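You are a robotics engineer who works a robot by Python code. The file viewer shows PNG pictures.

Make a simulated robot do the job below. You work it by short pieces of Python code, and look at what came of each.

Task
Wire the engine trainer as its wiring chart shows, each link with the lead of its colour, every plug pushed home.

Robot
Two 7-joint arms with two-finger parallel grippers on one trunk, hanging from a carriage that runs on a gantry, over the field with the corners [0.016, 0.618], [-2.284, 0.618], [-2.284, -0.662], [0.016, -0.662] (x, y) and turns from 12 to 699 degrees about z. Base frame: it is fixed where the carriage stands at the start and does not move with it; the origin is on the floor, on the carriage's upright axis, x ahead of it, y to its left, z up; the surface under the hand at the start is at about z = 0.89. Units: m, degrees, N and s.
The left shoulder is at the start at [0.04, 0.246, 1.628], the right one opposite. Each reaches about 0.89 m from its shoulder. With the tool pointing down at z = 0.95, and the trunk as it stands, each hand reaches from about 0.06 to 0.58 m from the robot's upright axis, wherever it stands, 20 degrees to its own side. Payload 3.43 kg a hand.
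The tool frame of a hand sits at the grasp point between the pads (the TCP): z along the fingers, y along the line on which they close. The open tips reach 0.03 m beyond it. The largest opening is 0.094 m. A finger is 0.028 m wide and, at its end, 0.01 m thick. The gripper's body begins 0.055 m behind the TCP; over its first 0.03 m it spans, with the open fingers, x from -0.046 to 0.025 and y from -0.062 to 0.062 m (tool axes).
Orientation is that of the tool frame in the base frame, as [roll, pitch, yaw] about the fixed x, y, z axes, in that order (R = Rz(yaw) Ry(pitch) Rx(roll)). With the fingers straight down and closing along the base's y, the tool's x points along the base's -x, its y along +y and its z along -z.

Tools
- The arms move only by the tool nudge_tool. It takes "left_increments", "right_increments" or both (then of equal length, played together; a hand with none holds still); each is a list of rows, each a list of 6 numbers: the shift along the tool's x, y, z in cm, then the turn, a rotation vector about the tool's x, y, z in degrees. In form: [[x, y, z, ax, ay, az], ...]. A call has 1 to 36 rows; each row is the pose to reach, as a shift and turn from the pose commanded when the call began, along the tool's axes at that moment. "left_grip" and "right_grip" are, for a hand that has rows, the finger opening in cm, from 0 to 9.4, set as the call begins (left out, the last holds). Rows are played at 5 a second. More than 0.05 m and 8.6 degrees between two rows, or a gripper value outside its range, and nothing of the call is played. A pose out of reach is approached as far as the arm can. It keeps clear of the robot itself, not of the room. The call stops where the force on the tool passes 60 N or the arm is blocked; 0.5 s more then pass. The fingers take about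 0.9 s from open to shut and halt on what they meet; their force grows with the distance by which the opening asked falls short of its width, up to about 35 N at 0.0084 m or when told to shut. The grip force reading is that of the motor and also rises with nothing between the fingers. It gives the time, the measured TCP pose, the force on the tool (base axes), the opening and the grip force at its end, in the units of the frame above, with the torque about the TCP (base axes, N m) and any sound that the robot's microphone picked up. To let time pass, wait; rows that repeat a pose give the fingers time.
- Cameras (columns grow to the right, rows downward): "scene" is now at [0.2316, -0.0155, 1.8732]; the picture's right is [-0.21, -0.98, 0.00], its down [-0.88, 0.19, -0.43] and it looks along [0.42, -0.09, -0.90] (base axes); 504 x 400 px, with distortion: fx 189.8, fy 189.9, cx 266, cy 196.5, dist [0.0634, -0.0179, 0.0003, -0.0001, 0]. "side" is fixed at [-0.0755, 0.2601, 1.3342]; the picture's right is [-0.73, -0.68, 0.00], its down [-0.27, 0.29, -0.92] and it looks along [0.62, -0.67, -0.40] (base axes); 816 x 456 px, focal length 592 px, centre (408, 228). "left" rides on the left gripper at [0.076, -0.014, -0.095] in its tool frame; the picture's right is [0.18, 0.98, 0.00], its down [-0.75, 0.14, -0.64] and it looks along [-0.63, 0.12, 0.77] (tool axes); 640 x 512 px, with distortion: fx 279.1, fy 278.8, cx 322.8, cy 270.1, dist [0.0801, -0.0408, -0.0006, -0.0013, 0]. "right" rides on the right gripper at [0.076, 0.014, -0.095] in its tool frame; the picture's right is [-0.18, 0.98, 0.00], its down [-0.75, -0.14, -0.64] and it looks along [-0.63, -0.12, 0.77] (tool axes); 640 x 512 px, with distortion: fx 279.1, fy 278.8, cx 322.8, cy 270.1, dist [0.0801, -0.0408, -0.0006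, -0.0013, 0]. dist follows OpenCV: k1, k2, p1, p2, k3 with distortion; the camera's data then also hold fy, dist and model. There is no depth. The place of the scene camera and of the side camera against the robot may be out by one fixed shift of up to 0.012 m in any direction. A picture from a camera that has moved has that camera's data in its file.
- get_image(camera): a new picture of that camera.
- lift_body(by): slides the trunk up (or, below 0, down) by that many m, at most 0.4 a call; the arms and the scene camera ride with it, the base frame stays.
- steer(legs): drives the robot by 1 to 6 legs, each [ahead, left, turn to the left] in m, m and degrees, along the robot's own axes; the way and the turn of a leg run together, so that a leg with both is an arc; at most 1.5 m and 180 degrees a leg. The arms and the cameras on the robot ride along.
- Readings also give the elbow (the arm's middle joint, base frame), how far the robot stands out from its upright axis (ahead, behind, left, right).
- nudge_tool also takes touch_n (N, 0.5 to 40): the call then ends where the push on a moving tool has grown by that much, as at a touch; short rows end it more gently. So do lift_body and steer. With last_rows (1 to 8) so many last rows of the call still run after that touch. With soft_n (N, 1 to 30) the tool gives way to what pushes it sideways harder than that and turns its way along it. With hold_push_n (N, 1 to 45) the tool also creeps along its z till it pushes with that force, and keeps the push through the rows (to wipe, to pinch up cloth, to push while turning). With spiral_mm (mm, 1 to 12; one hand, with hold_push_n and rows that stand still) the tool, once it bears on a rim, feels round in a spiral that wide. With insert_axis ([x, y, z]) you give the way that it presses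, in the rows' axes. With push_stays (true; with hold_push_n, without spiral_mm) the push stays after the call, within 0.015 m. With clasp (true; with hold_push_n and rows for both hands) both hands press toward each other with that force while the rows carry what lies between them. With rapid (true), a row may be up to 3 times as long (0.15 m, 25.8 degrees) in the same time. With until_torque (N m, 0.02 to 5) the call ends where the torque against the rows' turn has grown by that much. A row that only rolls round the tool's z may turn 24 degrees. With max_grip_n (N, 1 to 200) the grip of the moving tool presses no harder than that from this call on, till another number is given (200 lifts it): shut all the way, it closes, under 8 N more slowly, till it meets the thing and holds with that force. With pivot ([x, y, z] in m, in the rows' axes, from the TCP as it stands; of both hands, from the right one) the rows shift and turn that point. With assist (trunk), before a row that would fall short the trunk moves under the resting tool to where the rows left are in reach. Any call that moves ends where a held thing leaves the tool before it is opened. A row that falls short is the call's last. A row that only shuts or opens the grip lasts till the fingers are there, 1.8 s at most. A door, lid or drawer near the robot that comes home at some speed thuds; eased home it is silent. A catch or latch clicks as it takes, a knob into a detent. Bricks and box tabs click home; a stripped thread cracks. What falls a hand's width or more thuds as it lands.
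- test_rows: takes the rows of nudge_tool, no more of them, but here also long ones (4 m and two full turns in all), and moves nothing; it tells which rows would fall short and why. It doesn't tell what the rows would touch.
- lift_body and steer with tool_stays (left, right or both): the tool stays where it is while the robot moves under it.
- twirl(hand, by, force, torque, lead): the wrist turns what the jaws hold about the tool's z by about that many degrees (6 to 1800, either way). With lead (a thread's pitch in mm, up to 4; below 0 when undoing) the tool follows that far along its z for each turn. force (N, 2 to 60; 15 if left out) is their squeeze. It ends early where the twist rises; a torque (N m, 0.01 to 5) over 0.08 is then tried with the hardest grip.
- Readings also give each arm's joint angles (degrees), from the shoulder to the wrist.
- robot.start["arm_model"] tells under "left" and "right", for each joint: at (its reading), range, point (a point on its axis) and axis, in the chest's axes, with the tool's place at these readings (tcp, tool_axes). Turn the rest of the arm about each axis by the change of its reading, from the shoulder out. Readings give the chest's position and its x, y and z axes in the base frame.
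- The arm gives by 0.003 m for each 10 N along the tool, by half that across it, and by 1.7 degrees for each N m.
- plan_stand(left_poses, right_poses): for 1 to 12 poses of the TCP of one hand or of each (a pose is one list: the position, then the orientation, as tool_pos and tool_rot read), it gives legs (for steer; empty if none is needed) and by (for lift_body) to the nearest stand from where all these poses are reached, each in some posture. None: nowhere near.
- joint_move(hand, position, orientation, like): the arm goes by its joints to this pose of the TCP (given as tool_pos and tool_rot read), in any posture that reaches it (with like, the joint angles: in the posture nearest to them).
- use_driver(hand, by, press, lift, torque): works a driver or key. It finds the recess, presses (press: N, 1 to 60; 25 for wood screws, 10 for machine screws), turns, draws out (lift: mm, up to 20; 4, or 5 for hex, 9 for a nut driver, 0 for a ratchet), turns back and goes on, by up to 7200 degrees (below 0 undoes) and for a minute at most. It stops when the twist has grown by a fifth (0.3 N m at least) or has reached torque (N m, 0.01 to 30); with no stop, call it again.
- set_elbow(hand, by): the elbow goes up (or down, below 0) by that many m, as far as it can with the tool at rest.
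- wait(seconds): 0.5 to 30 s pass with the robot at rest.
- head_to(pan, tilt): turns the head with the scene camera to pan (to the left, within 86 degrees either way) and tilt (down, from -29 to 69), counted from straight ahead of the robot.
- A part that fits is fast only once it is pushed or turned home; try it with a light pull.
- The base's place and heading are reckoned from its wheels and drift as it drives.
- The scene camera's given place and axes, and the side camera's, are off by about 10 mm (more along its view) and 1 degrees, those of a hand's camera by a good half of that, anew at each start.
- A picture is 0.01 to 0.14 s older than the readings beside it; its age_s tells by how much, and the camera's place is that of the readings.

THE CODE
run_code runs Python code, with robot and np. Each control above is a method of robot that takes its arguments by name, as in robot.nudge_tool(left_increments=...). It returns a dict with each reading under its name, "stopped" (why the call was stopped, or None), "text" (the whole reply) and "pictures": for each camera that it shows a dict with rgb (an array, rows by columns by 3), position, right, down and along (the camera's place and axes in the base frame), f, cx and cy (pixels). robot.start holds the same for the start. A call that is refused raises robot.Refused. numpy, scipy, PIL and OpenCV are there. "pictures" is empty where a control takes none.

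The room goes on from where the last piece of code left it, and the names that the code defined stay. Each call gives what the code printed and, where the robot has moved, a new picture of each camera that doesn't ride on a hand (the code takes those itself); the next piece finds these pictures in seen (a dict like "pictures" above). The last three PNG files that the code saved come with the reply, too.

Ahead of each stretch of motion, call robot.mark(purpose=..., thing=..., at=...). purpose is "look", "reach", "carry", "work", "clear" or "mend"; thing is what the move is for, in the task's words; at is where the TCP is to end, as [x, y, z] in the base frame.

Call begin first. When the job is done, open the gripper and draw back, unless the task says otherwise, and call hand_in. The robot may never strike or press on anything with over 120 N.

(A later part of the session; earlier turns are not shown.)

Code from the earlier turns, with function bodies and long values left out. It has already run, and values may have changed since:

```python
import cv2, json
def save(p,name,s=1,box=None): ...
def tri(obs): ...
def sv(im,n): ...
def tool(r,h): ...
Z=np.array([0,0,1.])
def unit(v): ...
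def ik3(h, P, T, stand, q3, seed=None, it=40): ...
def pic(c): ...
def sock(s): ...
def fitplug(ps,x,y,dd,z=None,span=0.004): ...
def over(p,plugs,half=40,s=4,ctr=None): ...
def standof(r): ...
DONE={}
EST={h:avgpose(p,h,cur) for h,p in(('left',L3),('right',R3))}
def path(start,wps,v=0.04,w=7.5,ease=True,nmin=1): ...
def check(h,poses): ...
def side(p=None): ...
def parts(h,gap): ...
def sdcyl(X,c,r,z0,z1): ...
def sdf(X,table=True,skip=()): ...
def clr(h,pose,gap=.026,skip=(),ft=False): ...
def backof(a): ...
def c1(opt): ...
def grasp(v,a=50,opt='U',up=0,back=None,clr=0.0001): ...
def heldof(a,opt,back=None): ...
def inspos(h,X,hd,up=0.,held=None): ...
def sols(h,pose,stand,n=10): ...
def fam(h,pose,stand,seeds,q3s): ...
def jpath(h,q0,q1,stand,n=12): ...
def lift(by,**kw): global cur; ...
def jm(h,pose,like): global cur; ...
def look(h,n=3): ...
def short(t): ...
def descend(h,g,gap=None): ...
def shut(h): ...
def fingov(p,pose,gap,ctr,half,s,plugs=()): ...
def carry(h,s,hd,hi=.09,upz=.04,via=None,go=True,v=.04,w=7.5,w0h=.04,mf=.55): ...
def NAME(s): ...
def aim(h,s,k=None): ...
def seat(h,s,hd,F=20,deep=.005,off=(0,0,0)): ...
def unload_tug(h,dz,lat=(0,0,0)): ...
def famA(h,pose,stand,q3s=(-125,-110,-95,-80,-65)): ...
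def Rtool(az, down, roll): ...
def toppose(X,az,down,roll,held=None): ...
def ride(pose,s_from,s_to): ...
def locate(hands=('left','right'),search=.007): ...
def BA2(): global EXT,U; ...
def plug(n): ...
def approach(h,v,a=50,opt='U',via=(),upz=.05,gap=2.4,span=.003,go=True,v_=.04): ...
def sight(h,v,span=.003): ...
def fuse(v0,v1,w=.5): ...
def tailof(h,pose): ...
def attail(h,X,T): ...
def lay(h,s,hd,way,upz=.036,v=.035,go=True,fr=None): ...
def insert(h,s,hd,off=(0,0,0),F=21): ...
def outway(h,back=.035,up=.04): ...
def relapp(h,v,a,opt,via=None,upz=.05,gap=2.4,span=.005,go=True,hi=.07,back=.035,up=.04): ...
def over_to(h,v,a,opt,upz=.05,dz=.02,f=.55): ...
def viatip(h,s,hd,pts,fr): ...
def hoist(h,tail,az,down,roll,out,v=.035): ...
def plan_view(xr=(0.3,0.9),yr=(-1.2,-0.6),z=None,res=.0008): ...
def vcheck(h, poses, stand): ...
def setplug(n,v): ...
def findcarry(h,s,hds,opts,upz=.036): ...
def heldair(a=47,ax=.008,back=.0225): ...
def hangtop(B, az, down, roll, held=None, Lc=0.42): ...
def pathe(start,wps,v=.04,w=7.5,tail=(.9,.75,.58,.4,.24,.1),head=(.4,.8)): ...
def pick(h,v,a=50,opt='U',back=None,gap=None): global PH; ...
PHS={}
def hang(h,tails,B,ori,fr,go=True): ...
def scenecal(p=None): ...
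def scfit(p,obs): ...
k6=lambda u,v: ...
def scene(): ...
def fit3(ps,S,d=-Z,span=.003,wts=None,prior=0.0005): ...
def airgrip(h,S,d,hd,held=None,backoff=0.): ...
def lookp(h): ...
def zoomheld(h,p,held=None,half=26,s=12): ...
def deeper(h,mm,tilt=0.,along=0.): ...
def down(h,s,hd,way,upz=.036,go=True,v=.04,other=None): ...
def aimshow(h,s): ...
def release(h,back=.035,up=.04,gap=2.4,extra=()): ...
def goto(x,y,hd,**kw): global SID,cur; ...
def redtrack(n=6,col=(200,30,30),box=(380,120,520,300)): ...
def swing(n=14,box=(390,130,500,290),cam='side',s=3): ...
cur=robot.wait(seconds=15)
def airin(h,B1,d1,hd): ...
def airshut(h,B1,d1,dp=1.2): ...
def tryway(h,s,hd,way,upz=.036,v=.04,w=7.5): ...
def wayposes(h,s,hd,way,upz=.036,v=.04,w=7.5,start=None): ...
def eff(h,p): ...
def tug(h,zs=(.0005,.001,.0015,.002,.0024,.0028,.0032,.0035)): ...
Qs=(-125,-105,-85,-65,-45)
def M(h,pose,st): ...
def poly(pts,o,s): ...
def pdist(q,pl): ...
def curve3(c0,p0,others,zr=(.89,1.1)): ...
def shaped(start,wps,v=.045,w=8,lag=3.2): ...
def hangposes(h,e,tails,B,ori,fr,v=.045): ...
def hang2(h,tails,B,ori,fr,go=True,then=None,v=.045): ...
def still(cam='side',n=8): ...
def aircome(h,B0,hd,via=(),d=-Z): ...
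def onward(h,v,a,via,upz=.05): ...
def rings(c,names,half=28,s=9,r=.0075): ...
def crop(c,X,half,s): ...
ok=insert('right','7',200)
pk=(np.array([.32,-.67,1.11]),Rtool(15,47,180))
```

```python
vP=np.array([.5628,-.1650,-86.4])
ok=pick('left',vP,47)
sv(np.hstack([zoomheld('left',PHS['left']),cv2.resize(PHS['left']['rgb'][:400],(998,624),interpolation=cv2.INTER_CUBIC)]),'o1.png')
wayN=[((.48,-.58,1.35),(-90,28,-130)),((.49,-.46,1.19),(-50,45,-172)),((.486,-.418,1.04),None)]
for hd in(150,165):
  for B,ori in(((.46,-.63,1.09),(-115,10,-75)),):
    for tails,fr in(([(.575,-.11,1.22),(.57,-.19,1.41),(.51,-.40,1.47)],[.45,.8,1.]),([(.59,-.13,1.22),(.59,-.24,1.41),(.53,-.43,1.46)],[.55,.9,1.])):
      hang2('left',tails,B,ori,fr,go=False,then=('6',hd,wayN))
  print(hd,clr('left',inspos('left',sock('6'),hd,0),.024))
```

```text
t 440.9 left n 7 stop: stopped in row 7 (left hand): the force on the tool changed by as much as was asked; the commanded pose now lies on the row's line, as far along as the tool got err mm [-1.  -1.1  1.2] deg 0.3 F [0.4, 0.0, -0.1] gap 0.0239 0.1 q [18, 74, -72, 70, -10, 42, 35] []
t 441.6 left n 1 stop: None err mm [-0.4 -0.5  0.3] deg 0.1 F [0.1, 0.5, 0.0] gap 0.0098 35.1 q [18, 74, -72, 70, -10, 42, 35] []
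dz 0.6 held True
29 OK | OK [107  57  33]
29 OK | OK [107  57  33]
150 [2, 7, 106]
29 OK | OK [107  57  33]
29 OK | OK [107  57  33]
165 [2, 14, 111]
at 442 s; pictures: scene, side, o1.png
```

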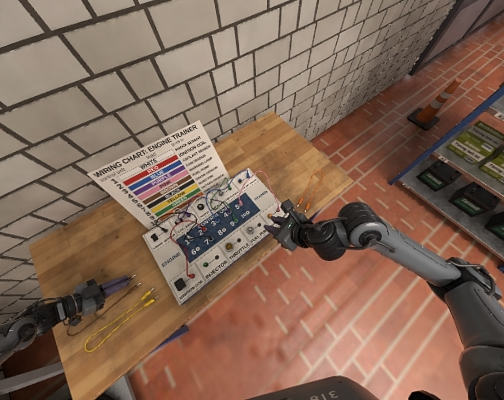

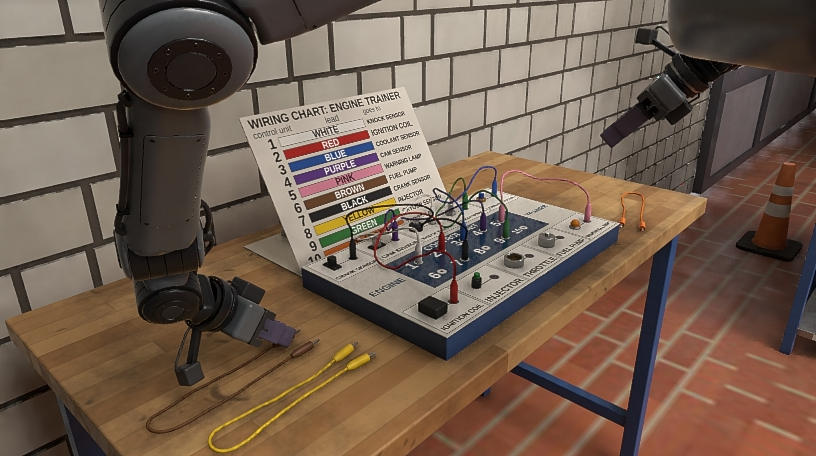

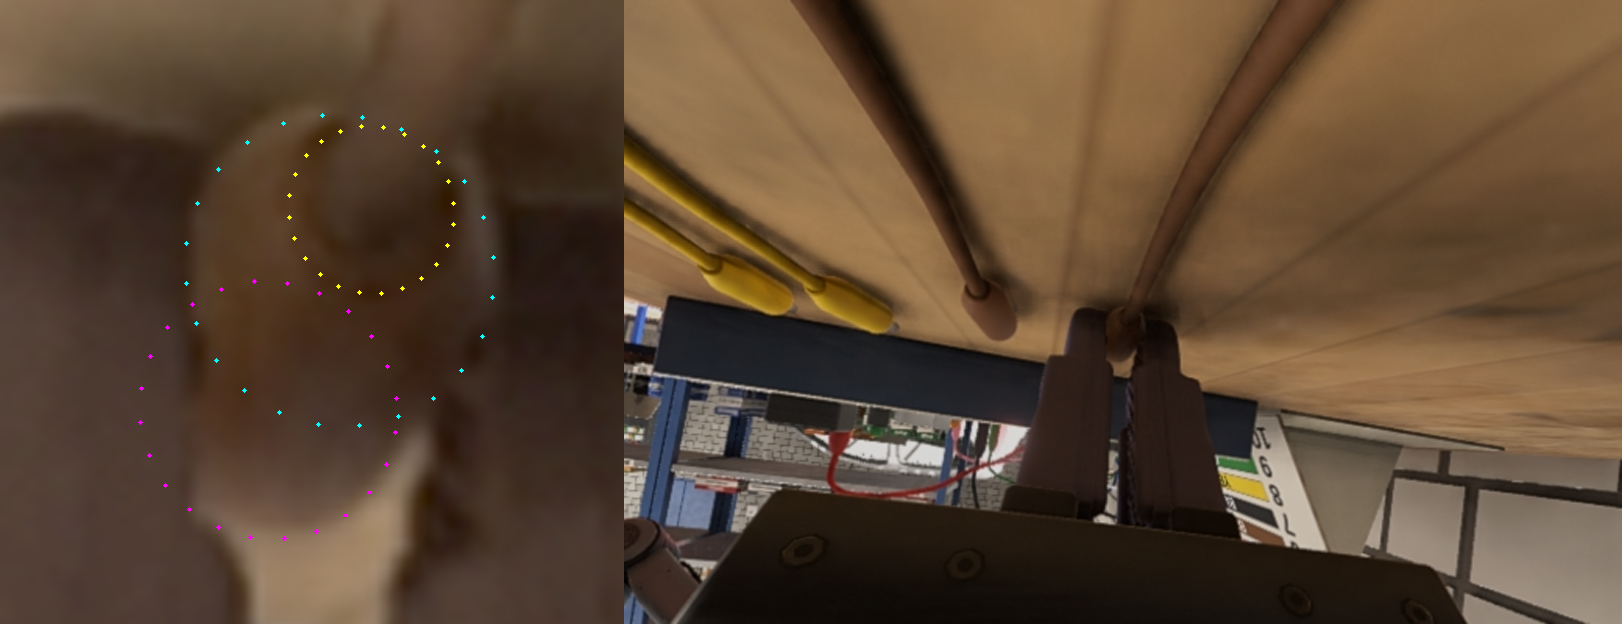

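```python
tails,fr=[(.575,-.11,1.22),(.57,-.19,1.41),(.51,-.40,1.47)],[.45,.8,1.]; B,ori=(.46,-.63,1.09),(-115,10,-75)
s_=standof(cur)
for hd in(170,180,190,200):
    fin=inspos('left',sock('6'),hd,0); P,T=fin; hp=np.vstack(parts('left',.024))@T.T+P
    dred=np.linalg.norm(hp[:,None]-(sock('ign')+np.outer([.04,.055,.07],Z))[None],axis=2).min(0)
    wayN=[((.48,-.58,1.35),(-85,28,-130)),((.49,-.46,1.19),(hd-205,45,-172)),((.486,-.418,1.04),None)]
    print(hd,clr('left',fin,.024),np.round(dred*1000),M('left',fin,s_),end=' '); hang2('left',tails,B,ori,fr,go=False,then=('6',hd,wayN))
```

```text
170 [2, 17, 112] [20. 11.  9.] 32 29 OK | OK [107  57  33]
180 [2, 20, 111] [29. 24. 23.] 29 29 OK | OK [107  57  33]
190 [2, 20, 112] [43. 38. 35.] 23 29 OK | OK [107  57  33]
200 [2, 21, 114] [57. 51. 47.] 15 29 OK | OK [107  57  33]
at 442 s; pictures: scene, side
```

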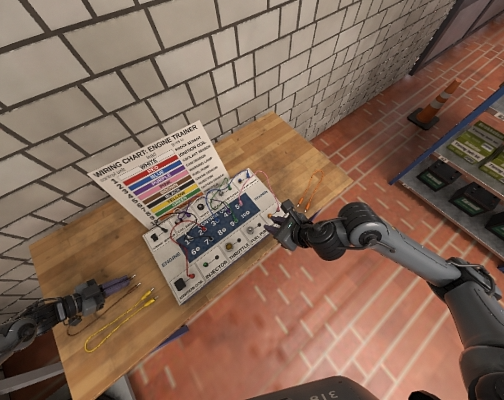

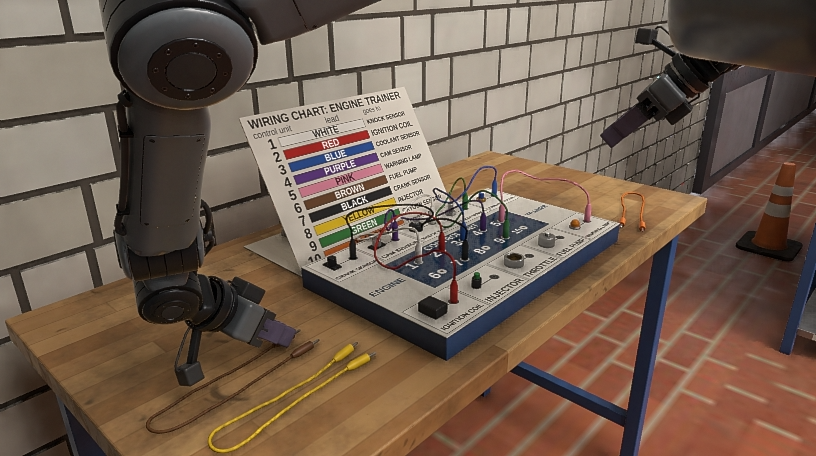

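```python
HD1=185; wayN=[((.48,-.58,1.35),(-85,28,-130)),((.49,-.46,1.19),(HD1-205,45,-172)),((.486,-.418,1.04),None)]
if hang2('left',tails,(.47,-.63,1.09),ori,fr,then=('6',HD1,wayN)): print(still())
```

```text
29 OK | OK [107  57  33]
t 448.0 left n 29 stop: None err mm [-1.3 -1.3 -0.6] deg 0.4 F [-1.0, -0.2, 0.3] gap 0.0098 35.0 q [-45, 139, 46, 120, 22, 18, 36] []
337.6
at 449 s; pictures: scene, side
```

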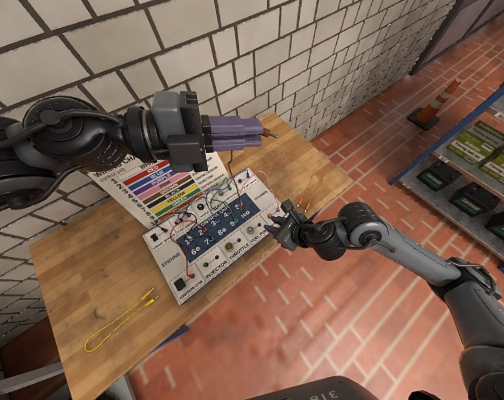

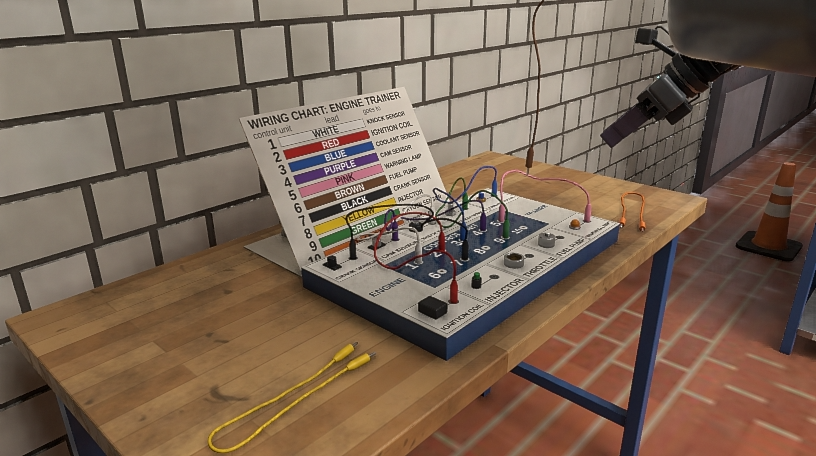

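```python
def settle():
    global cur
    for i in range(6):
        s=still(); print(s,end=' ')
        if s<15: return True
        if i>=1: cur=robot.wait(seconds=3)
if settle():
    cS0=side(); cR0=lookp('right'); Bg=np.array([.448,-.655,1.024])
    sv(np.hstack([crop(cS0,Bg,35,10),crop(cR0,Bg,70,5)]),'o1.png')
```

```text
5.3 x [('6', [-0.5, 0.3]), ('8', [-0.5, 0.3]), ('10', [-0.5, 0.1]), ('inj', [-0.6, 0.2]), ('thr', [-0.6, 0.1])]
pnp shift mm [-0.06  0.16 -0.01] deg [ 0.    0.02 -0.03] rms px 0.02
origin [508 131] scale 10
origin [273  25] scale 5
at 452 s; pictures: o1.png
```

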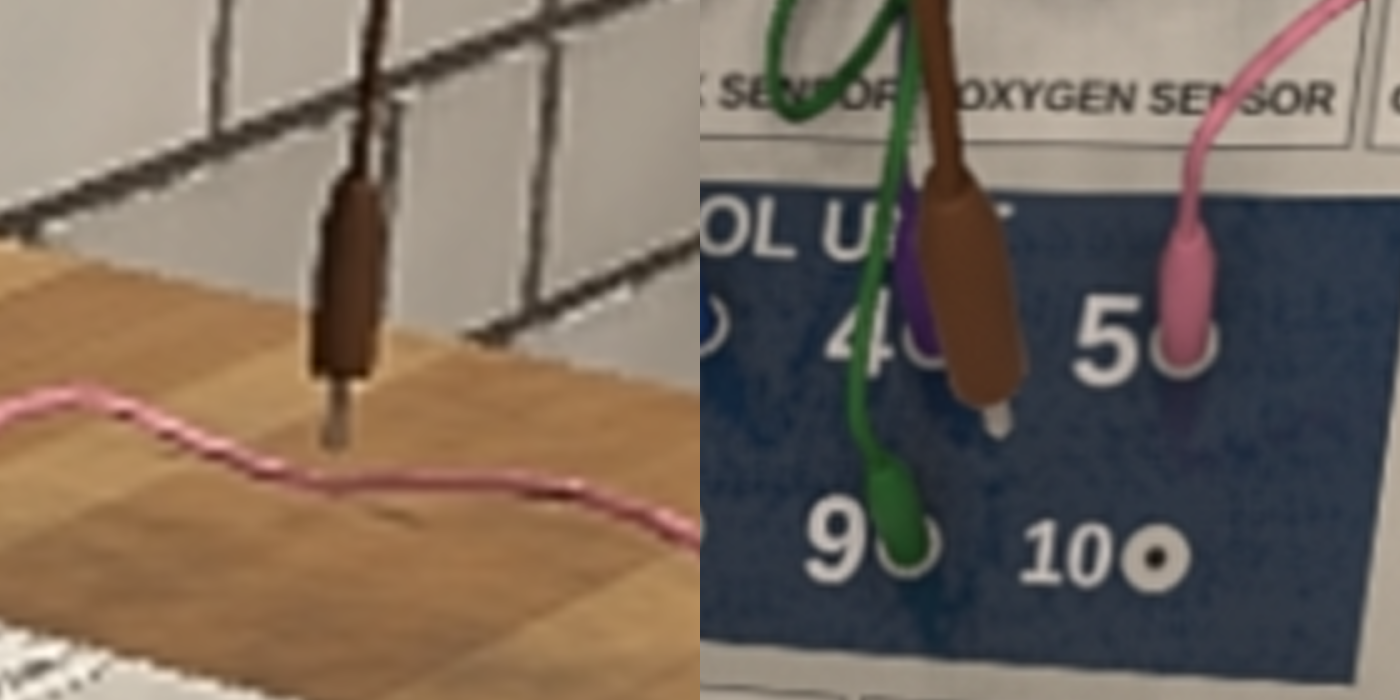

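```python
B0,e_=tri([(cS0,(541.65,167.95)),(cR0,(330.2,100.))]); print(B0,e_)
B0,d0=fit3([cR0,cS0],B0,span=.0015); print(B0,d0)
ps,fin=wayposes('left','6',HD1,wayN); print(short(check('left',ps+[fin])))
HD2=200; WHAT='brown lead, second plug'
B1,d1=aircome('right',B0,HD2)
```

```text
[ 0.445  -0.6453  1.0225] [array([0.2, 0.2]), array([-0.1, -0.7])]
[ 0.4453 -0.645   1.0236] [ 0.0179 -0.021  -0.9996]
left row 15, 16, 17, 18, 19, 20, 21, 22, 23 (row 15: joint 1, 2, 4 at its end (1 is at the shoulder); short by 0.01 m and 3.0 degrees
4 OK [111 165 259]
t 452.9 right n 4 stop: None err mm [-0.1  0.2  0.7] deg 0.1 F [0.1, -0.3, -0.3] gap 0.0404 0.1 q [18, 39, -39, 122, -52, -42, -114] []
x [('6', [0.5, 0.8]), ('8', [0.2, 0.4]), ('10', [-0.0, -0.1]), ('inj', [0.1, 0.7]), ('fuel', [-0.4, -0.1])]
pnp shift mm [ 0.76 -0.02 -0.67] deg [-0.01  0.04  0.1 ] rms px 0.04
[ 0.4457 -0.6454  1.0233] [ 0.014   0.0267 -0.9995] [ 0.4 -0.4 -0.2]
at 453 s; pictures: scene, side, o1.png, r.png
```

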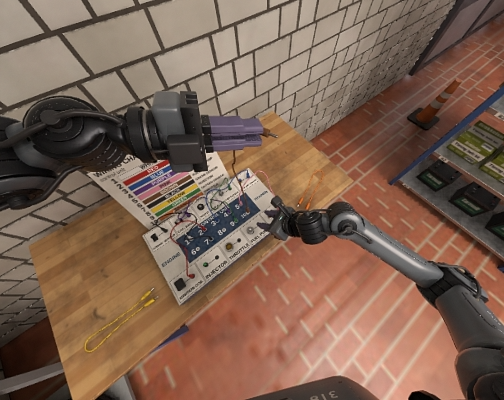

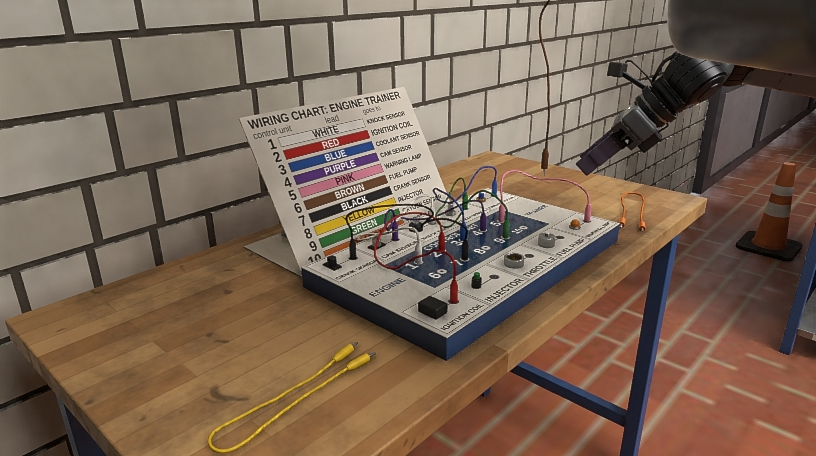

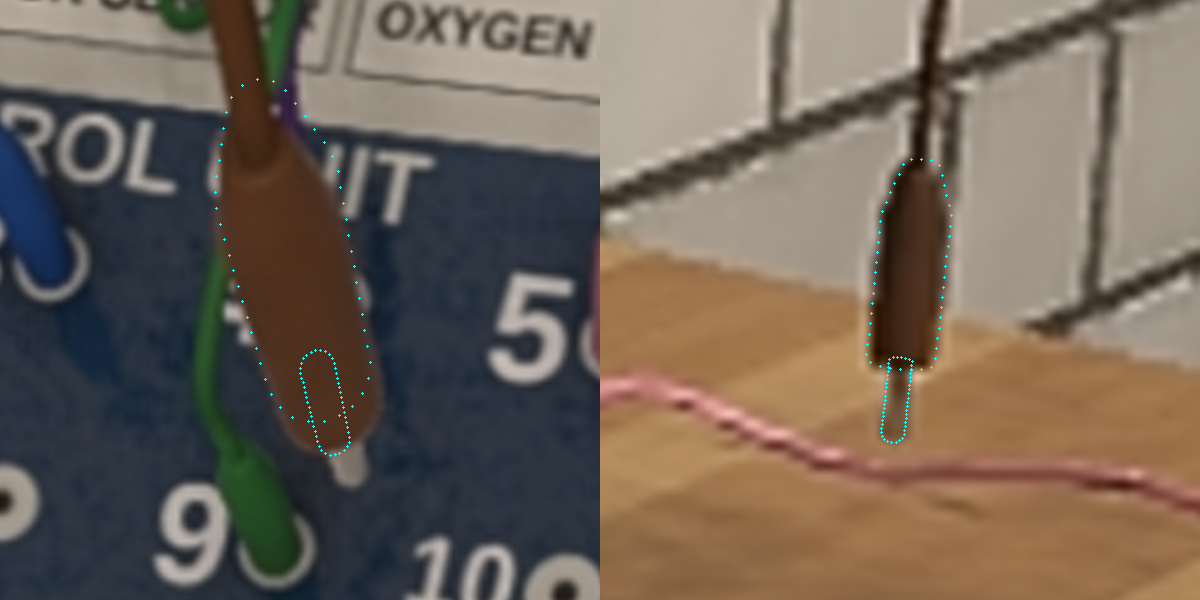

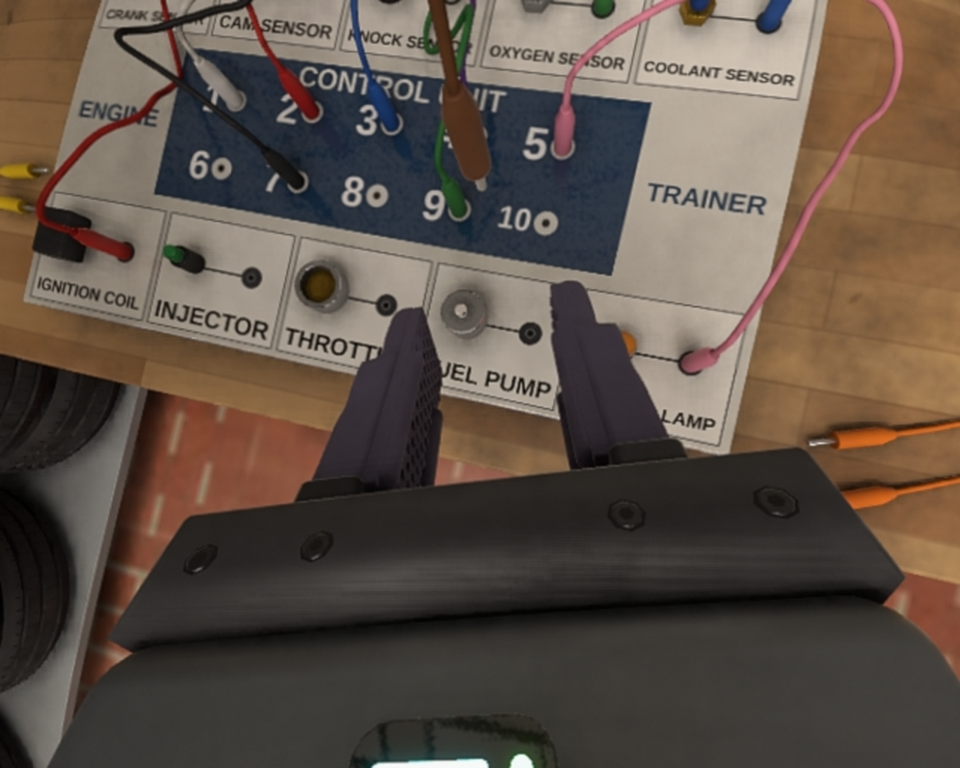

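```python
print(still(),still('right'))
c=lookp('right'); cS0=side(); B1,d1=fit3([c,cS0],B0+[-.003,0,0],span=.004); print(B1,d1,np.round((B1-B0)*1000,1))
sv(np.hstack([over(c,[(B1,d1)],60,5),over(cS0,[(B1,d1)],30,10)]),'o1.png')
```

```text
5.0 37.8
x [('6', [0.5, 0.8]), ('8', [0.2, 0.4]), ('10', [-0.0, -0.1]), ('inj', [0.1, 0.7]), ('fuel', [-0.4, -0.1])]
pnp shift mm [ 0.04  0.13 -0.24] deg [0.01 0.02 0.05] rms px 0.04
[ 0.4426 -0.6478  1.0234] [ 0.0063 -0.03   -0.9995] [-2.7 -2.8 -0.2]
at 453 s; pictures: o1.png
```

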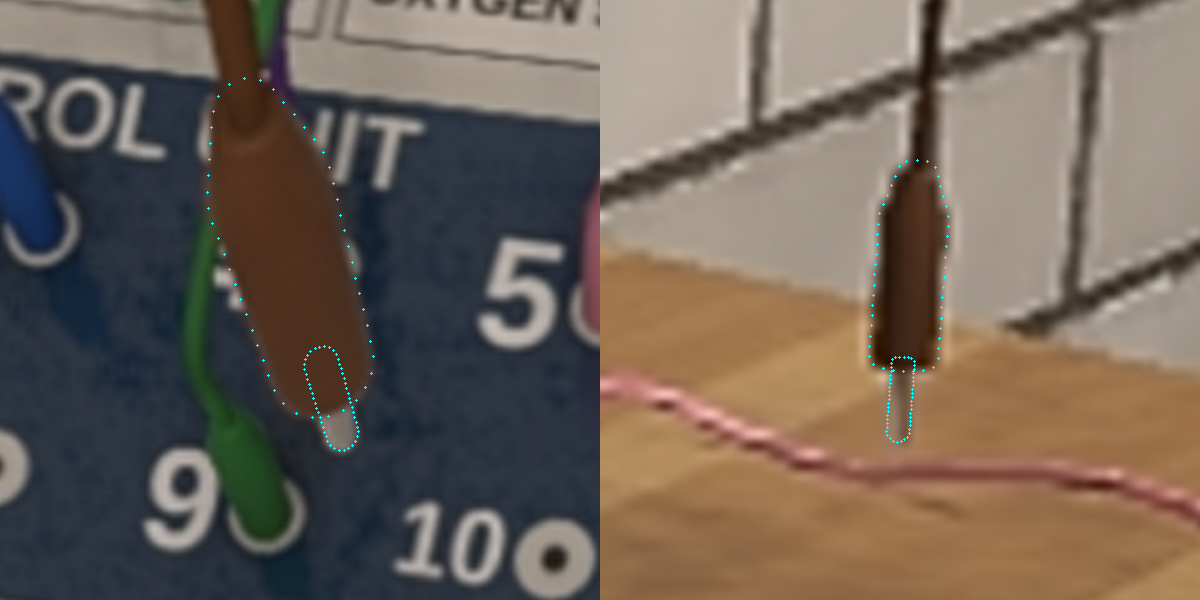

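```python
cur=robot.wait(seconds=2.3)
c=lookp('right'); cS0=side(); B2,d2=fit3([c,cS0],B1,span=.004); print(B2,d2,np.round((B2-B1)*1000,1))
sv(np.hstack([over(c,[(B2,d2)],60,5),over(cS0,[(B2,d2)],30,10)]),'o1.png')
if np.linalg.norm(B2-B1)<.0012:
    B1,d1=(B1+B2)/2,unit(d1+d2); c2=airin('right',B1,d1,HD2)
```

```text
x [('6', [0.6, 0.7]), ('8', [0.3, 0.3]), ('10', [0.1, -0.1]), ('inj', [0.2, 0.7]), ('fuel', [-0.2, -0.0])]
pnp shift mm [-0.24  0.34 -0.12] deg [ 0.01  0.01 -0.03] rms px 0.03
[ 0.4423 -0.6482  1.0234] [ 0.0003 -0.037  -0.9993] [-0.2 -0.4 -0. ]
t 456.5 right n 5 stop: None err mm [-2.1  0.3  2.9] deg 0.3 F [-0.3, 0.1, -0.4] gap 0.0266 0.0 q [26, 29, -44, 112, -53, -47, -116] []
x [('6', [0.1, 0.3]), ('8', [-0.2, -0.1]), ('inj', [-0.3, 0.3])]
pnp shift mm [ 0.25  0.31 -0.1 ] deg [-0.01  0.    0.06] rms px 0.01
in tool mm [-8.3  0.1 42. ] [-0.682 -0.002  0.731] want (array([-0.0078,  0.    ,  0.0408]), array([-0.682 ,  0.    ,  0.7314]))
at 457 s; pictures: scene, side, o1.png
```

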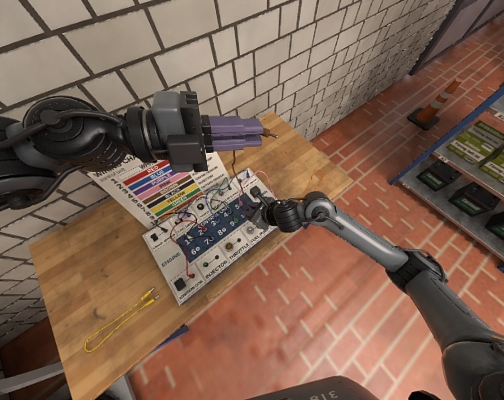

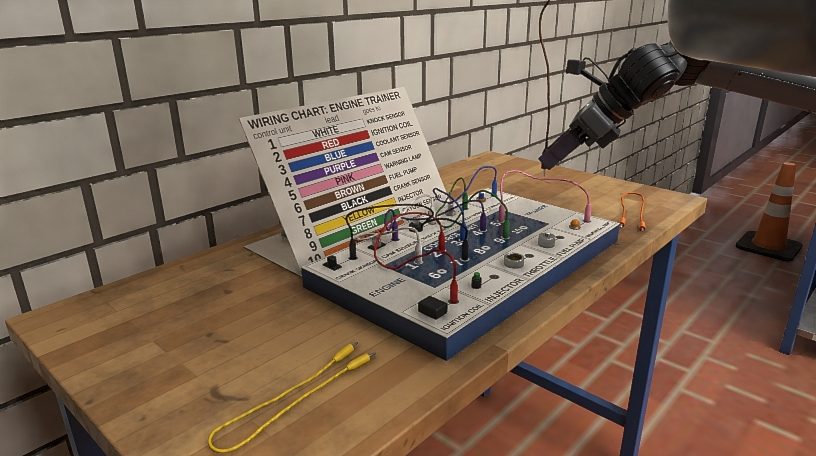

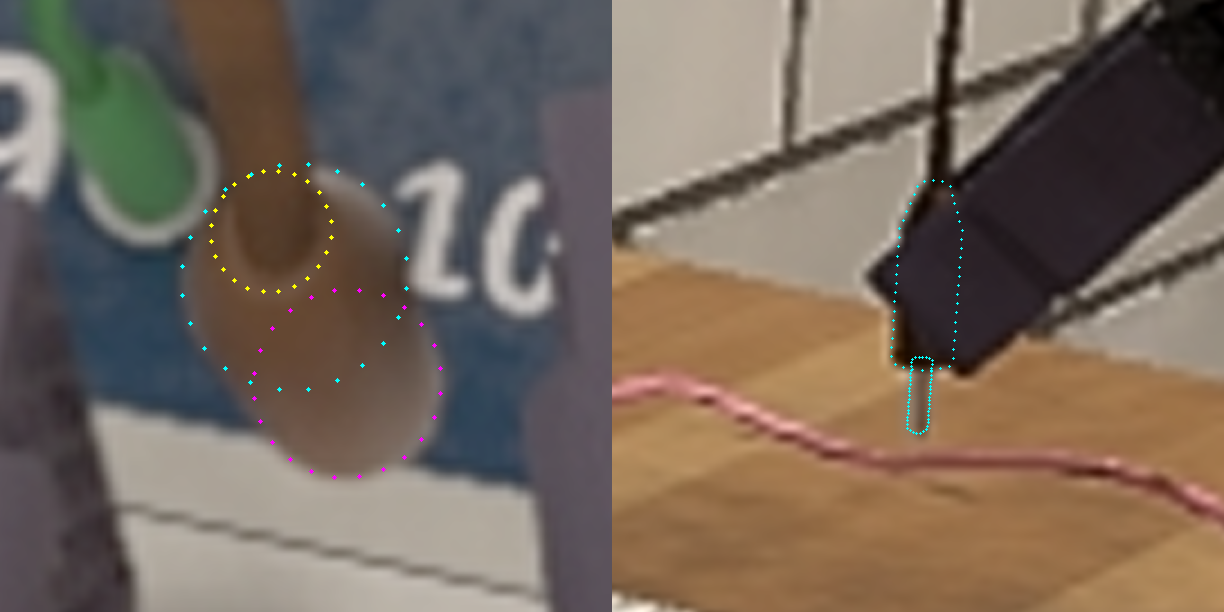

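```python
print(airshut('right',B1,d1,0.)); WHAT='brown lead, first plug'; print('now',round(eff('left',EST['left']),3))
cands=[]
for y2,x2,z2,o2 in((-.40,.50,1.16,(-85,22,-125)),(-.42,.52,1.16,(-85,22,-125)),(-.44,.52,1.17,(-90,20,-120)),(-.40,.50,1.13,(-80,28,-135))):
    way=[((.45,-.53,1.31),(-102,16,-98)),((x2,y2,z2),o2),((.495,-.412,1.06),(-25,45,-175))]; cands.append(way)
    ps,fin=wayposes('left','6',HD1,way); print(len(ps),short(check('left',ps[:35]+[fin])),np.round([eff('left',p) for p in ps[::2]],2),np.min([clr('left',p,.01) for p in ps],0))
```

```text
t 457.3 right n 1 stop: None err mm [-1.7  0.2  1.6] deg 0.2 F [-0.8, 0.1, 0.0] gap 0.0105 35.0 q [26, 29, -44, 112, -53, -47, -116] []
True
now 0.427
23 OK [0.42 0.38 0.34 0.33 0.34 0.36 0.35 0.34 0.32 0.31 0.31 0.32] [ 39  52 148]
23 left row 18, 19, 20, 21, 22, 23, 24 (row 18: joint 1, 2 at its end (1 is at the shoulder); short by 0.004 m and 1.0 degree [0.42 0.38 0.34 0.33 0.34 0.35 0.34 0.33 0.32 0.31 0.31 0.32] [ 39  52 148]
23 left row 19, 20, 21, 22, 23, 24 (row 19: joint 1, 2 at its end (1 is at the shoulder); short by 0.021 m and 8.0 degree [0.42 0.38 0.35 0.33 0.33 0.33 0.33 0.32 0.32 0.31 0.31 0.32] [ 39  52 148]
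23 left row 18, 19, 20, 21, 22, 23, 24 (row 18: joint 1, 2 at its end (1 is at the shoulder); short by 0.005 m and 2.0 degree [0.42 0.38 0.35 0.33 0.33 0.35 0.35 0.34 0.32 0.31 0.31 0.32] [ 39  52 148]
at 457 s; pictures: scene, side, o1.png
```

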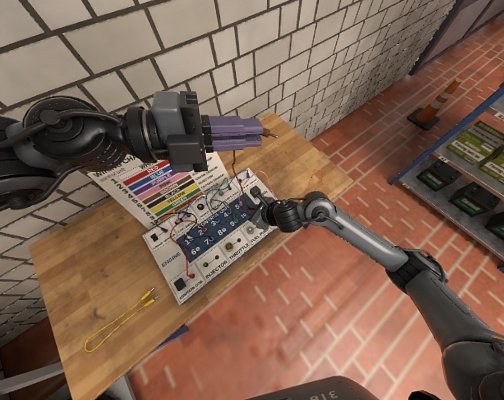

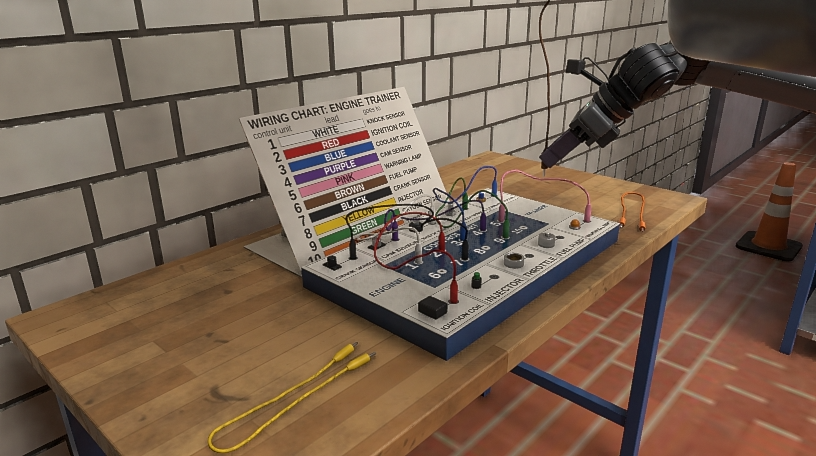

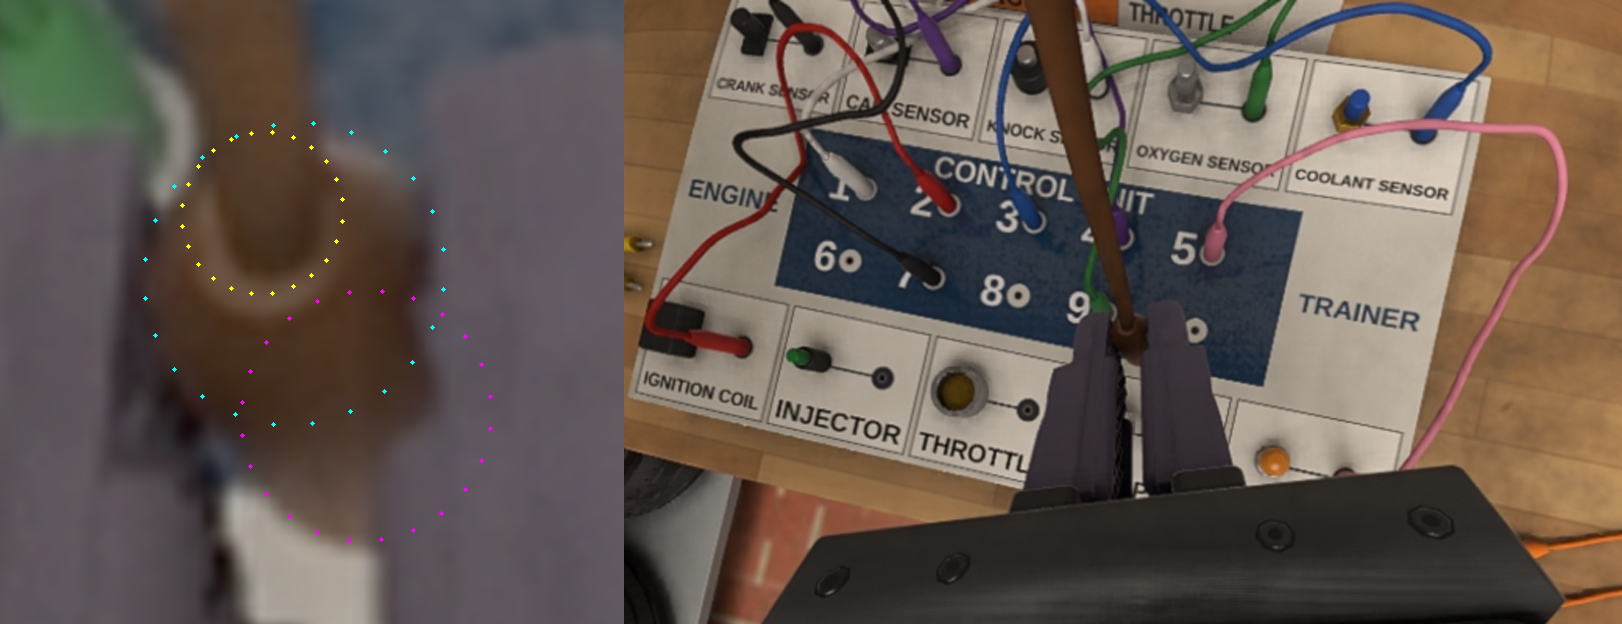

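```python
deeper('right',1.1); good=[]
for y2,x2,z2,o2 in((-.375,.49,1.17,(-85,22,-125)),(-.385,.485,1.17,(-87,20,-122)),(-.365,.495,1.17,(-85,22,-125))):
    way=[((.45,-.52,1.31),(-102,16,-98)),((x2,y2,z2),o2),((.492,-.408,1.06),(-25,45,-175))]
    ps,fin=wayposes('left','6',HD1,way); t=check('left',ps[:35]+[fin]); m=max(eff('left',p) for p in ps[4:]); print(len(ps),short(t),round(m,3))
    if t.startswith('every') and m<.395: good.append(way)
if len(good)>=2 and down('left','6',HD1,good[0]): p=aimshow('left','6')
```

```text
24 OK 0.383
24 OK 0.374
24 left row 21 (row 21: joint 5 at its end (1 is at the shoulder); short by 0.009 m and 3.0 degree 0.394
24 OK hand clear [ 39  52 148] to other hand 0.151 span [0.38 0.34 0.3  0.27 0.28 0.3  0.29 0.28 0.26 0.25 0.24 0.25]
t 462.6 left n 24 stop: None err mm [ 4.  14.1 72.1] deg 18.7 F [-0.5, 0.5, 0.1] gap 0.0098 34.5 q [40, 48, -104, 127, 84, -78, -150] []
x [('8', [-0.5, -0.3]), ('10', [-1.0, -0.9]), ('thr', [-0.8, -0.3]), ('fuel', [-0.9, -0.7])]
pnp shift mm [ 0.63 -0.09 -0.45] deg [ 0.06 -0.01  0.09] rms px 0.09
tip - socket mm [ 5.2  3.9 93.3] lean deg 2.6
at 463 s; pictures: scene, side, o1.png, r.png, s.png
```

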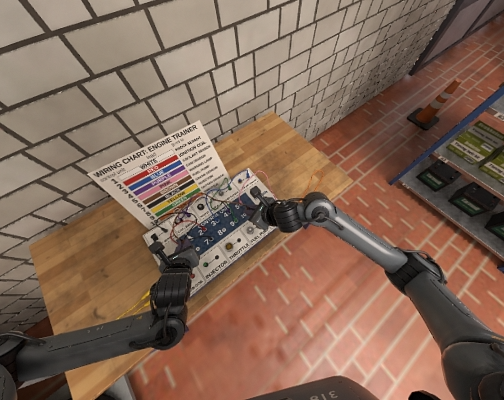

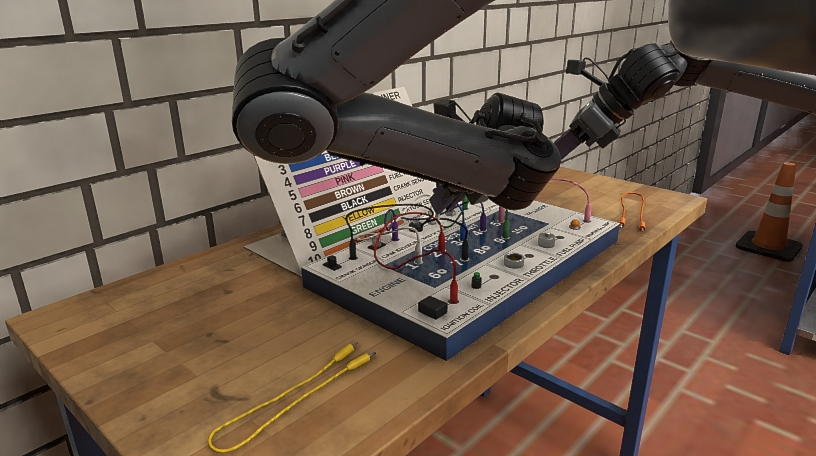

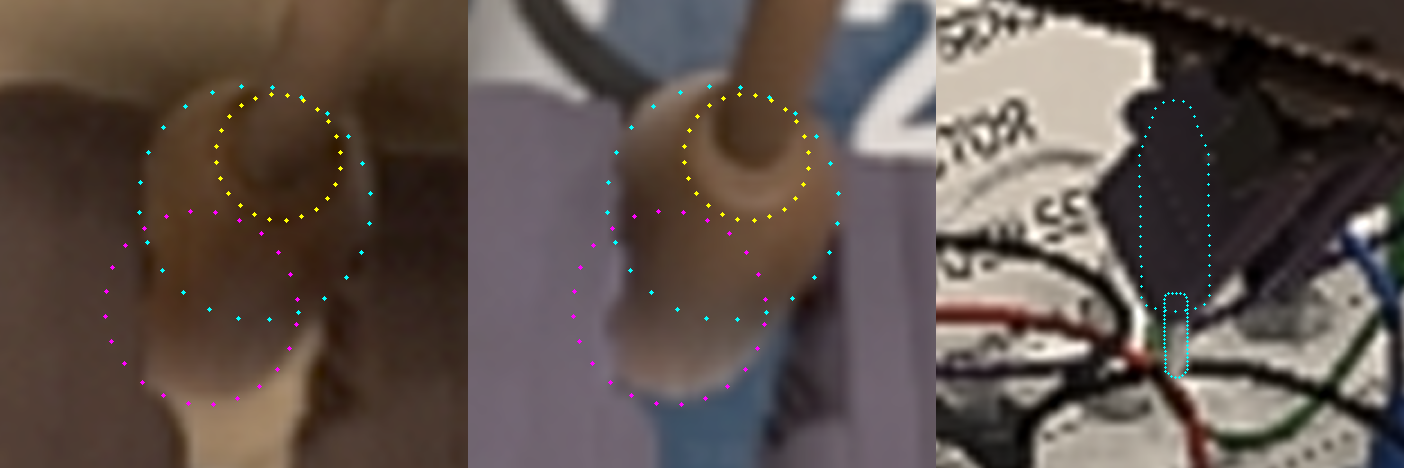

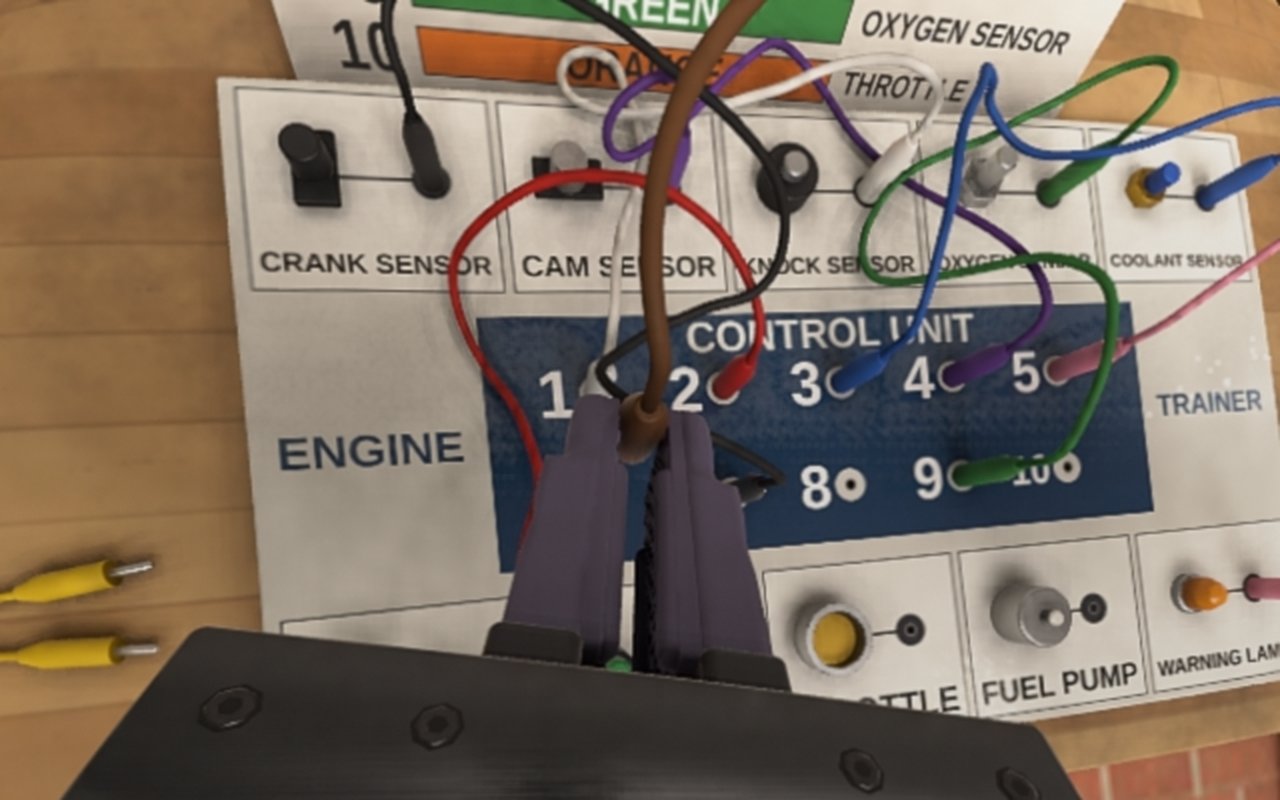

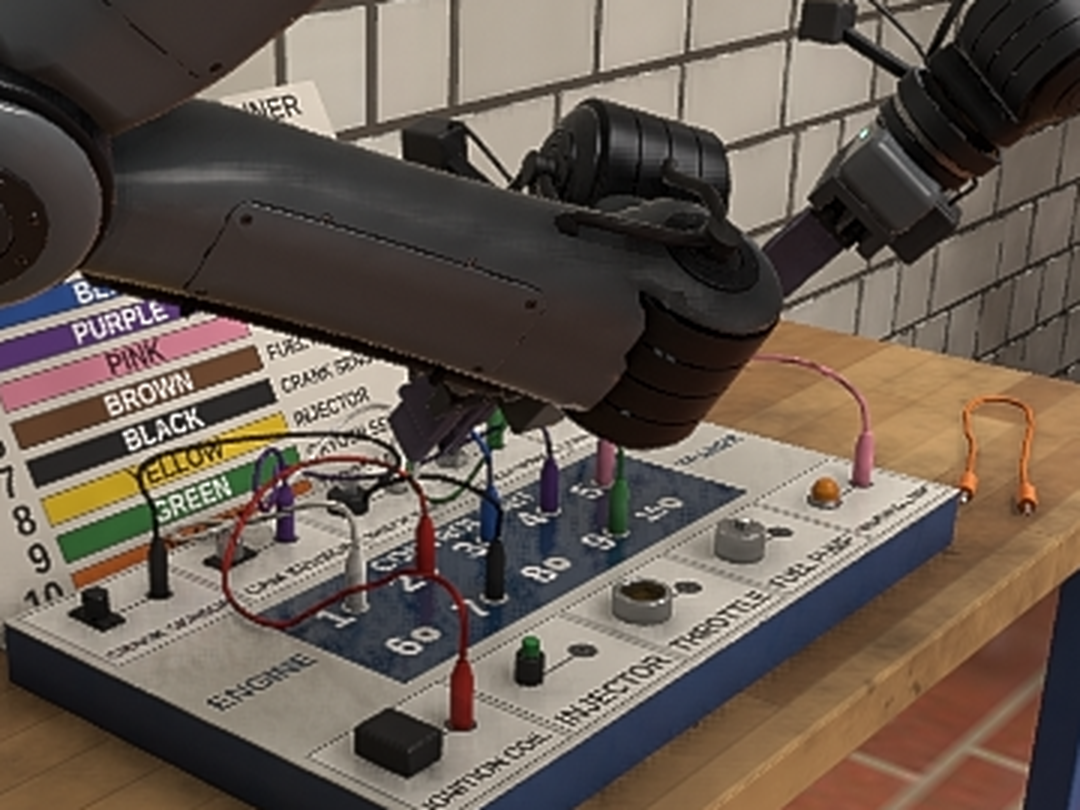

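```python
print(cur['text'][:900])
s_=standof(cur); q=np.array(cur['left_joint angles']); P,T=tool(cur,'left'); print(cur['left_elbow'])
qq=q.copy()
for q3 in range(-104,-145,-5):
    qq,m,pts=ik3('left',P,T,s_,q3,qq,60); print(q3,round(m),np.round(qq).astype(int).tolist(),np.round(pts[3],3))
qq=q.copy()
for q3 in range(-104,-55,6):
    qq,m,pts=ik3('left',P,T,s_,q3,qq,60); print(q3,round(m),np.round(qq).astype(int).tolist(),np.round(pts[3],3))
for hd in(185,178):
    fin=inspos('left',sock('6'),hd,0); m,q2,pts=famA('left',fin,s_,Qs); print(hd,round(m),np.round(q2),pts[3])
    ps=path(EST['left'],[inspos('left',sock('6'),hd,.036)],v=.02,w=4); print(len(ps),check('left',ps+[fin]))
```

```text
clock: 462.6
left_tool_pos: [0.4662, -0.4064, 1.0323]
left_tool_rot: [176.7, -44.1, -11.2]
left_wrist_force: [-0.5, 0.5, 0.1]
left_torque: [-0.01, -0.02, 0.0]
left_finger_gap: 0.0098
left_grasp_force: 34.5
left_joint angles: [40.4, 48.2, -104.2, 127.2, 84.1, -77.6, -150.3]
left_elbow: [0.4128, -0.0806, 1.2306]
left hand out of reach, approached as far as the arm can: row 21 (row 21: joint 5 at its end (1 is at the shoulder); short by 0.009 m and 3.0 degrees)
right_tool_pos: [0.4191, -0.6543, 1.0614]
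right_tool_rot: [177.3, -42.6, 21.6]
right_wrist_force: [0.1, 0.8, 0.0]
right_torque: [0.01, 0.03, 0.0]
right_finger_gap: 0.0105
right_grasp_force: 34.8
right_joint angles: [25.2, 28.8, -43.1, 112.2, -52.6, -47.5, -117.0]
right_elbow: [0.0002, -0.8478, 1.156]
left joints allow a turn about the tool's z of: [180.0, -320.0]
trunk travel left (down, up): [-0.577, 0.204]
robot x, y, heading: [0.0
[0.4128, -0.0806, 1.2306]
-104 -8 [40, 46, -104, 127, 92, -78, -158] [ 0.41  -0.092  1.223]
-109 -6 [44, 46, -109, 127, 90, -79, -153] [ 0.421 -0.095  1.235]
-114 1 [49, 48, -114, 127, 83, -80, -143] [ 0.432 -0.093  1.252]
-119 -99 [54, 49, -119, 128, 73, -81, -131] [ 0.442 -0.09   1.271]
-124 -35 [56, 38, -124, 124, 119, -84, -170] [ 0.451 -0.155  1.251]
-129 -33 [59, 37, -129, 124, 117, -85, -164] [ 0.46  -0.162  1.263]
-134 -33 [63, 36, -134, 124, 117, -86, -160] [ 0.468 -0.172  1.275]
-139 -34 [67, 34, -139, 124, 118, -88, -156] [ 0.475 -0.185  1.287]
-144 -35 [70, 31, -144, 124, 119, -89, -153] [ 0.481 -0.201  1.299]
-104 -8 [40, 46, -104, 127, 92, -78, -158] [ 0.41  -0.092  1.223]
-98 -8 [35, 46, -98, 127, 92, -77, -162] [ 0.396 -0.086  1.211]
-92 -7 [30, 45, -92, 127, 91, -75, -166] [ 0.381 -0.081  1.199]
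-86 -6 [25, 45, -86, 127, 90, -74, -169] [ 0.366 -0.077  1.187]
-80 -5 [20, 43, -80, 127, 89, -72, -171] [ 0.349 -0.073  1.176]
-74 -3 [15, 42, -74, 127, 87, -71, -174] [ 0.331 -0.071  1.165]
-68 -5 [10, 40, -68, 127, 85, -70, -177] [ 0.31  -0.069  1.154]
-62 -8 [5, 38, -62, 128, 82, -68, -180] [ 0.288 -0.07   1.143]
-56 -11 [1, 35, -56, 128, 79, -66, -183] [ 0.264 -0.073  1.132]
185 26 [ 37.  40. -85. 108. -39. -89. -29.] [ 0.4062 -0.1217  1.2037]
7 every row is in reach
178 31 [  48.   44. -105.  111.   -9.  -84.  -51.] [ 0.4345 -0.1158  1.2423]
6 every row is in reach
at 463 s; pictures: scene, side
```

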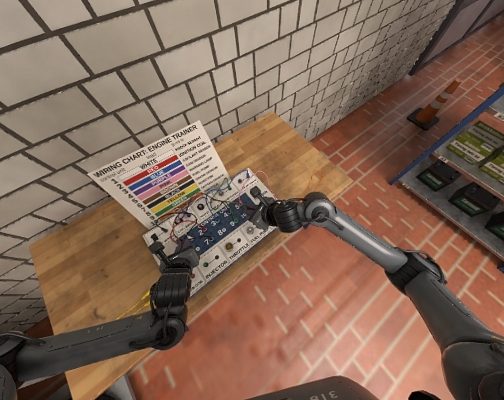

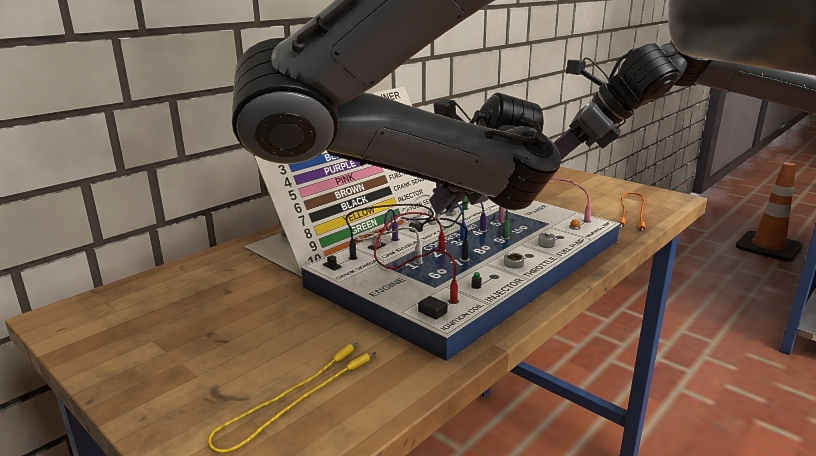

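```python
cLa=lookp('left'); cRa=lookp('right')
save(cRa,'r.png',6,(50,50,220,200)); save(cLa,'o1.png',6,(270,120,420,270))
pr_=poly([(912,258),(860,225),(800,188),(745,158),(738,138),(790,128),(860,112),(893,90)],(-624/1.56,0),1.56)
pl_=poly([(770,485),(780,476),(715,440),(660,412),(612,385),(600,366),(650,335),(750,295),(782,240)],(0,0),2)
print(np.round(curve3(cRa,pr_,[(cLa,pl_)],zr=(.9,1.02)),3),sock('6'))
```

```text
x [('8', [-0.5, -0.3]), ('10', [-1.0, -0.9]), ('thr', [-0.8, -0.3]), ('fuel', [-0.9, -0.7])]
pnp shift mm [-0.18 -0.09  0.02] deg [0.04 0.   0.06] rms px 0.09
x [('6', [0.1, 0.2]), ('8', [-0.2, -0.2]), ('inj', [-0.3, 0.2]), ('thr', [-0.6, -0.3])]
pnp shift mm [-0.04  0.49 -0.4 ] deg [-0.02  0.01  0.03] rms px 0.03
[[ 0.487 -0.486  0.924  0.145]
 [ 0.493 -0.47   0.948  0.029]
 [ 0.5   -0.447  0.965  0.14 ]
 [ 0.504 -0.429  0.98   0.347]
 [ 0.517 -0.413  0.972  0.425]
 [ 0.535 -0.424  0.956  0.241]
 [ 0.55  -0.463  0.957  0.394]
 [ 0.565 -0.478  0.956  0.625]] [ 0.487  -0.4183  0.8893]
at 463 s; pictures: r.png, o1.png
```

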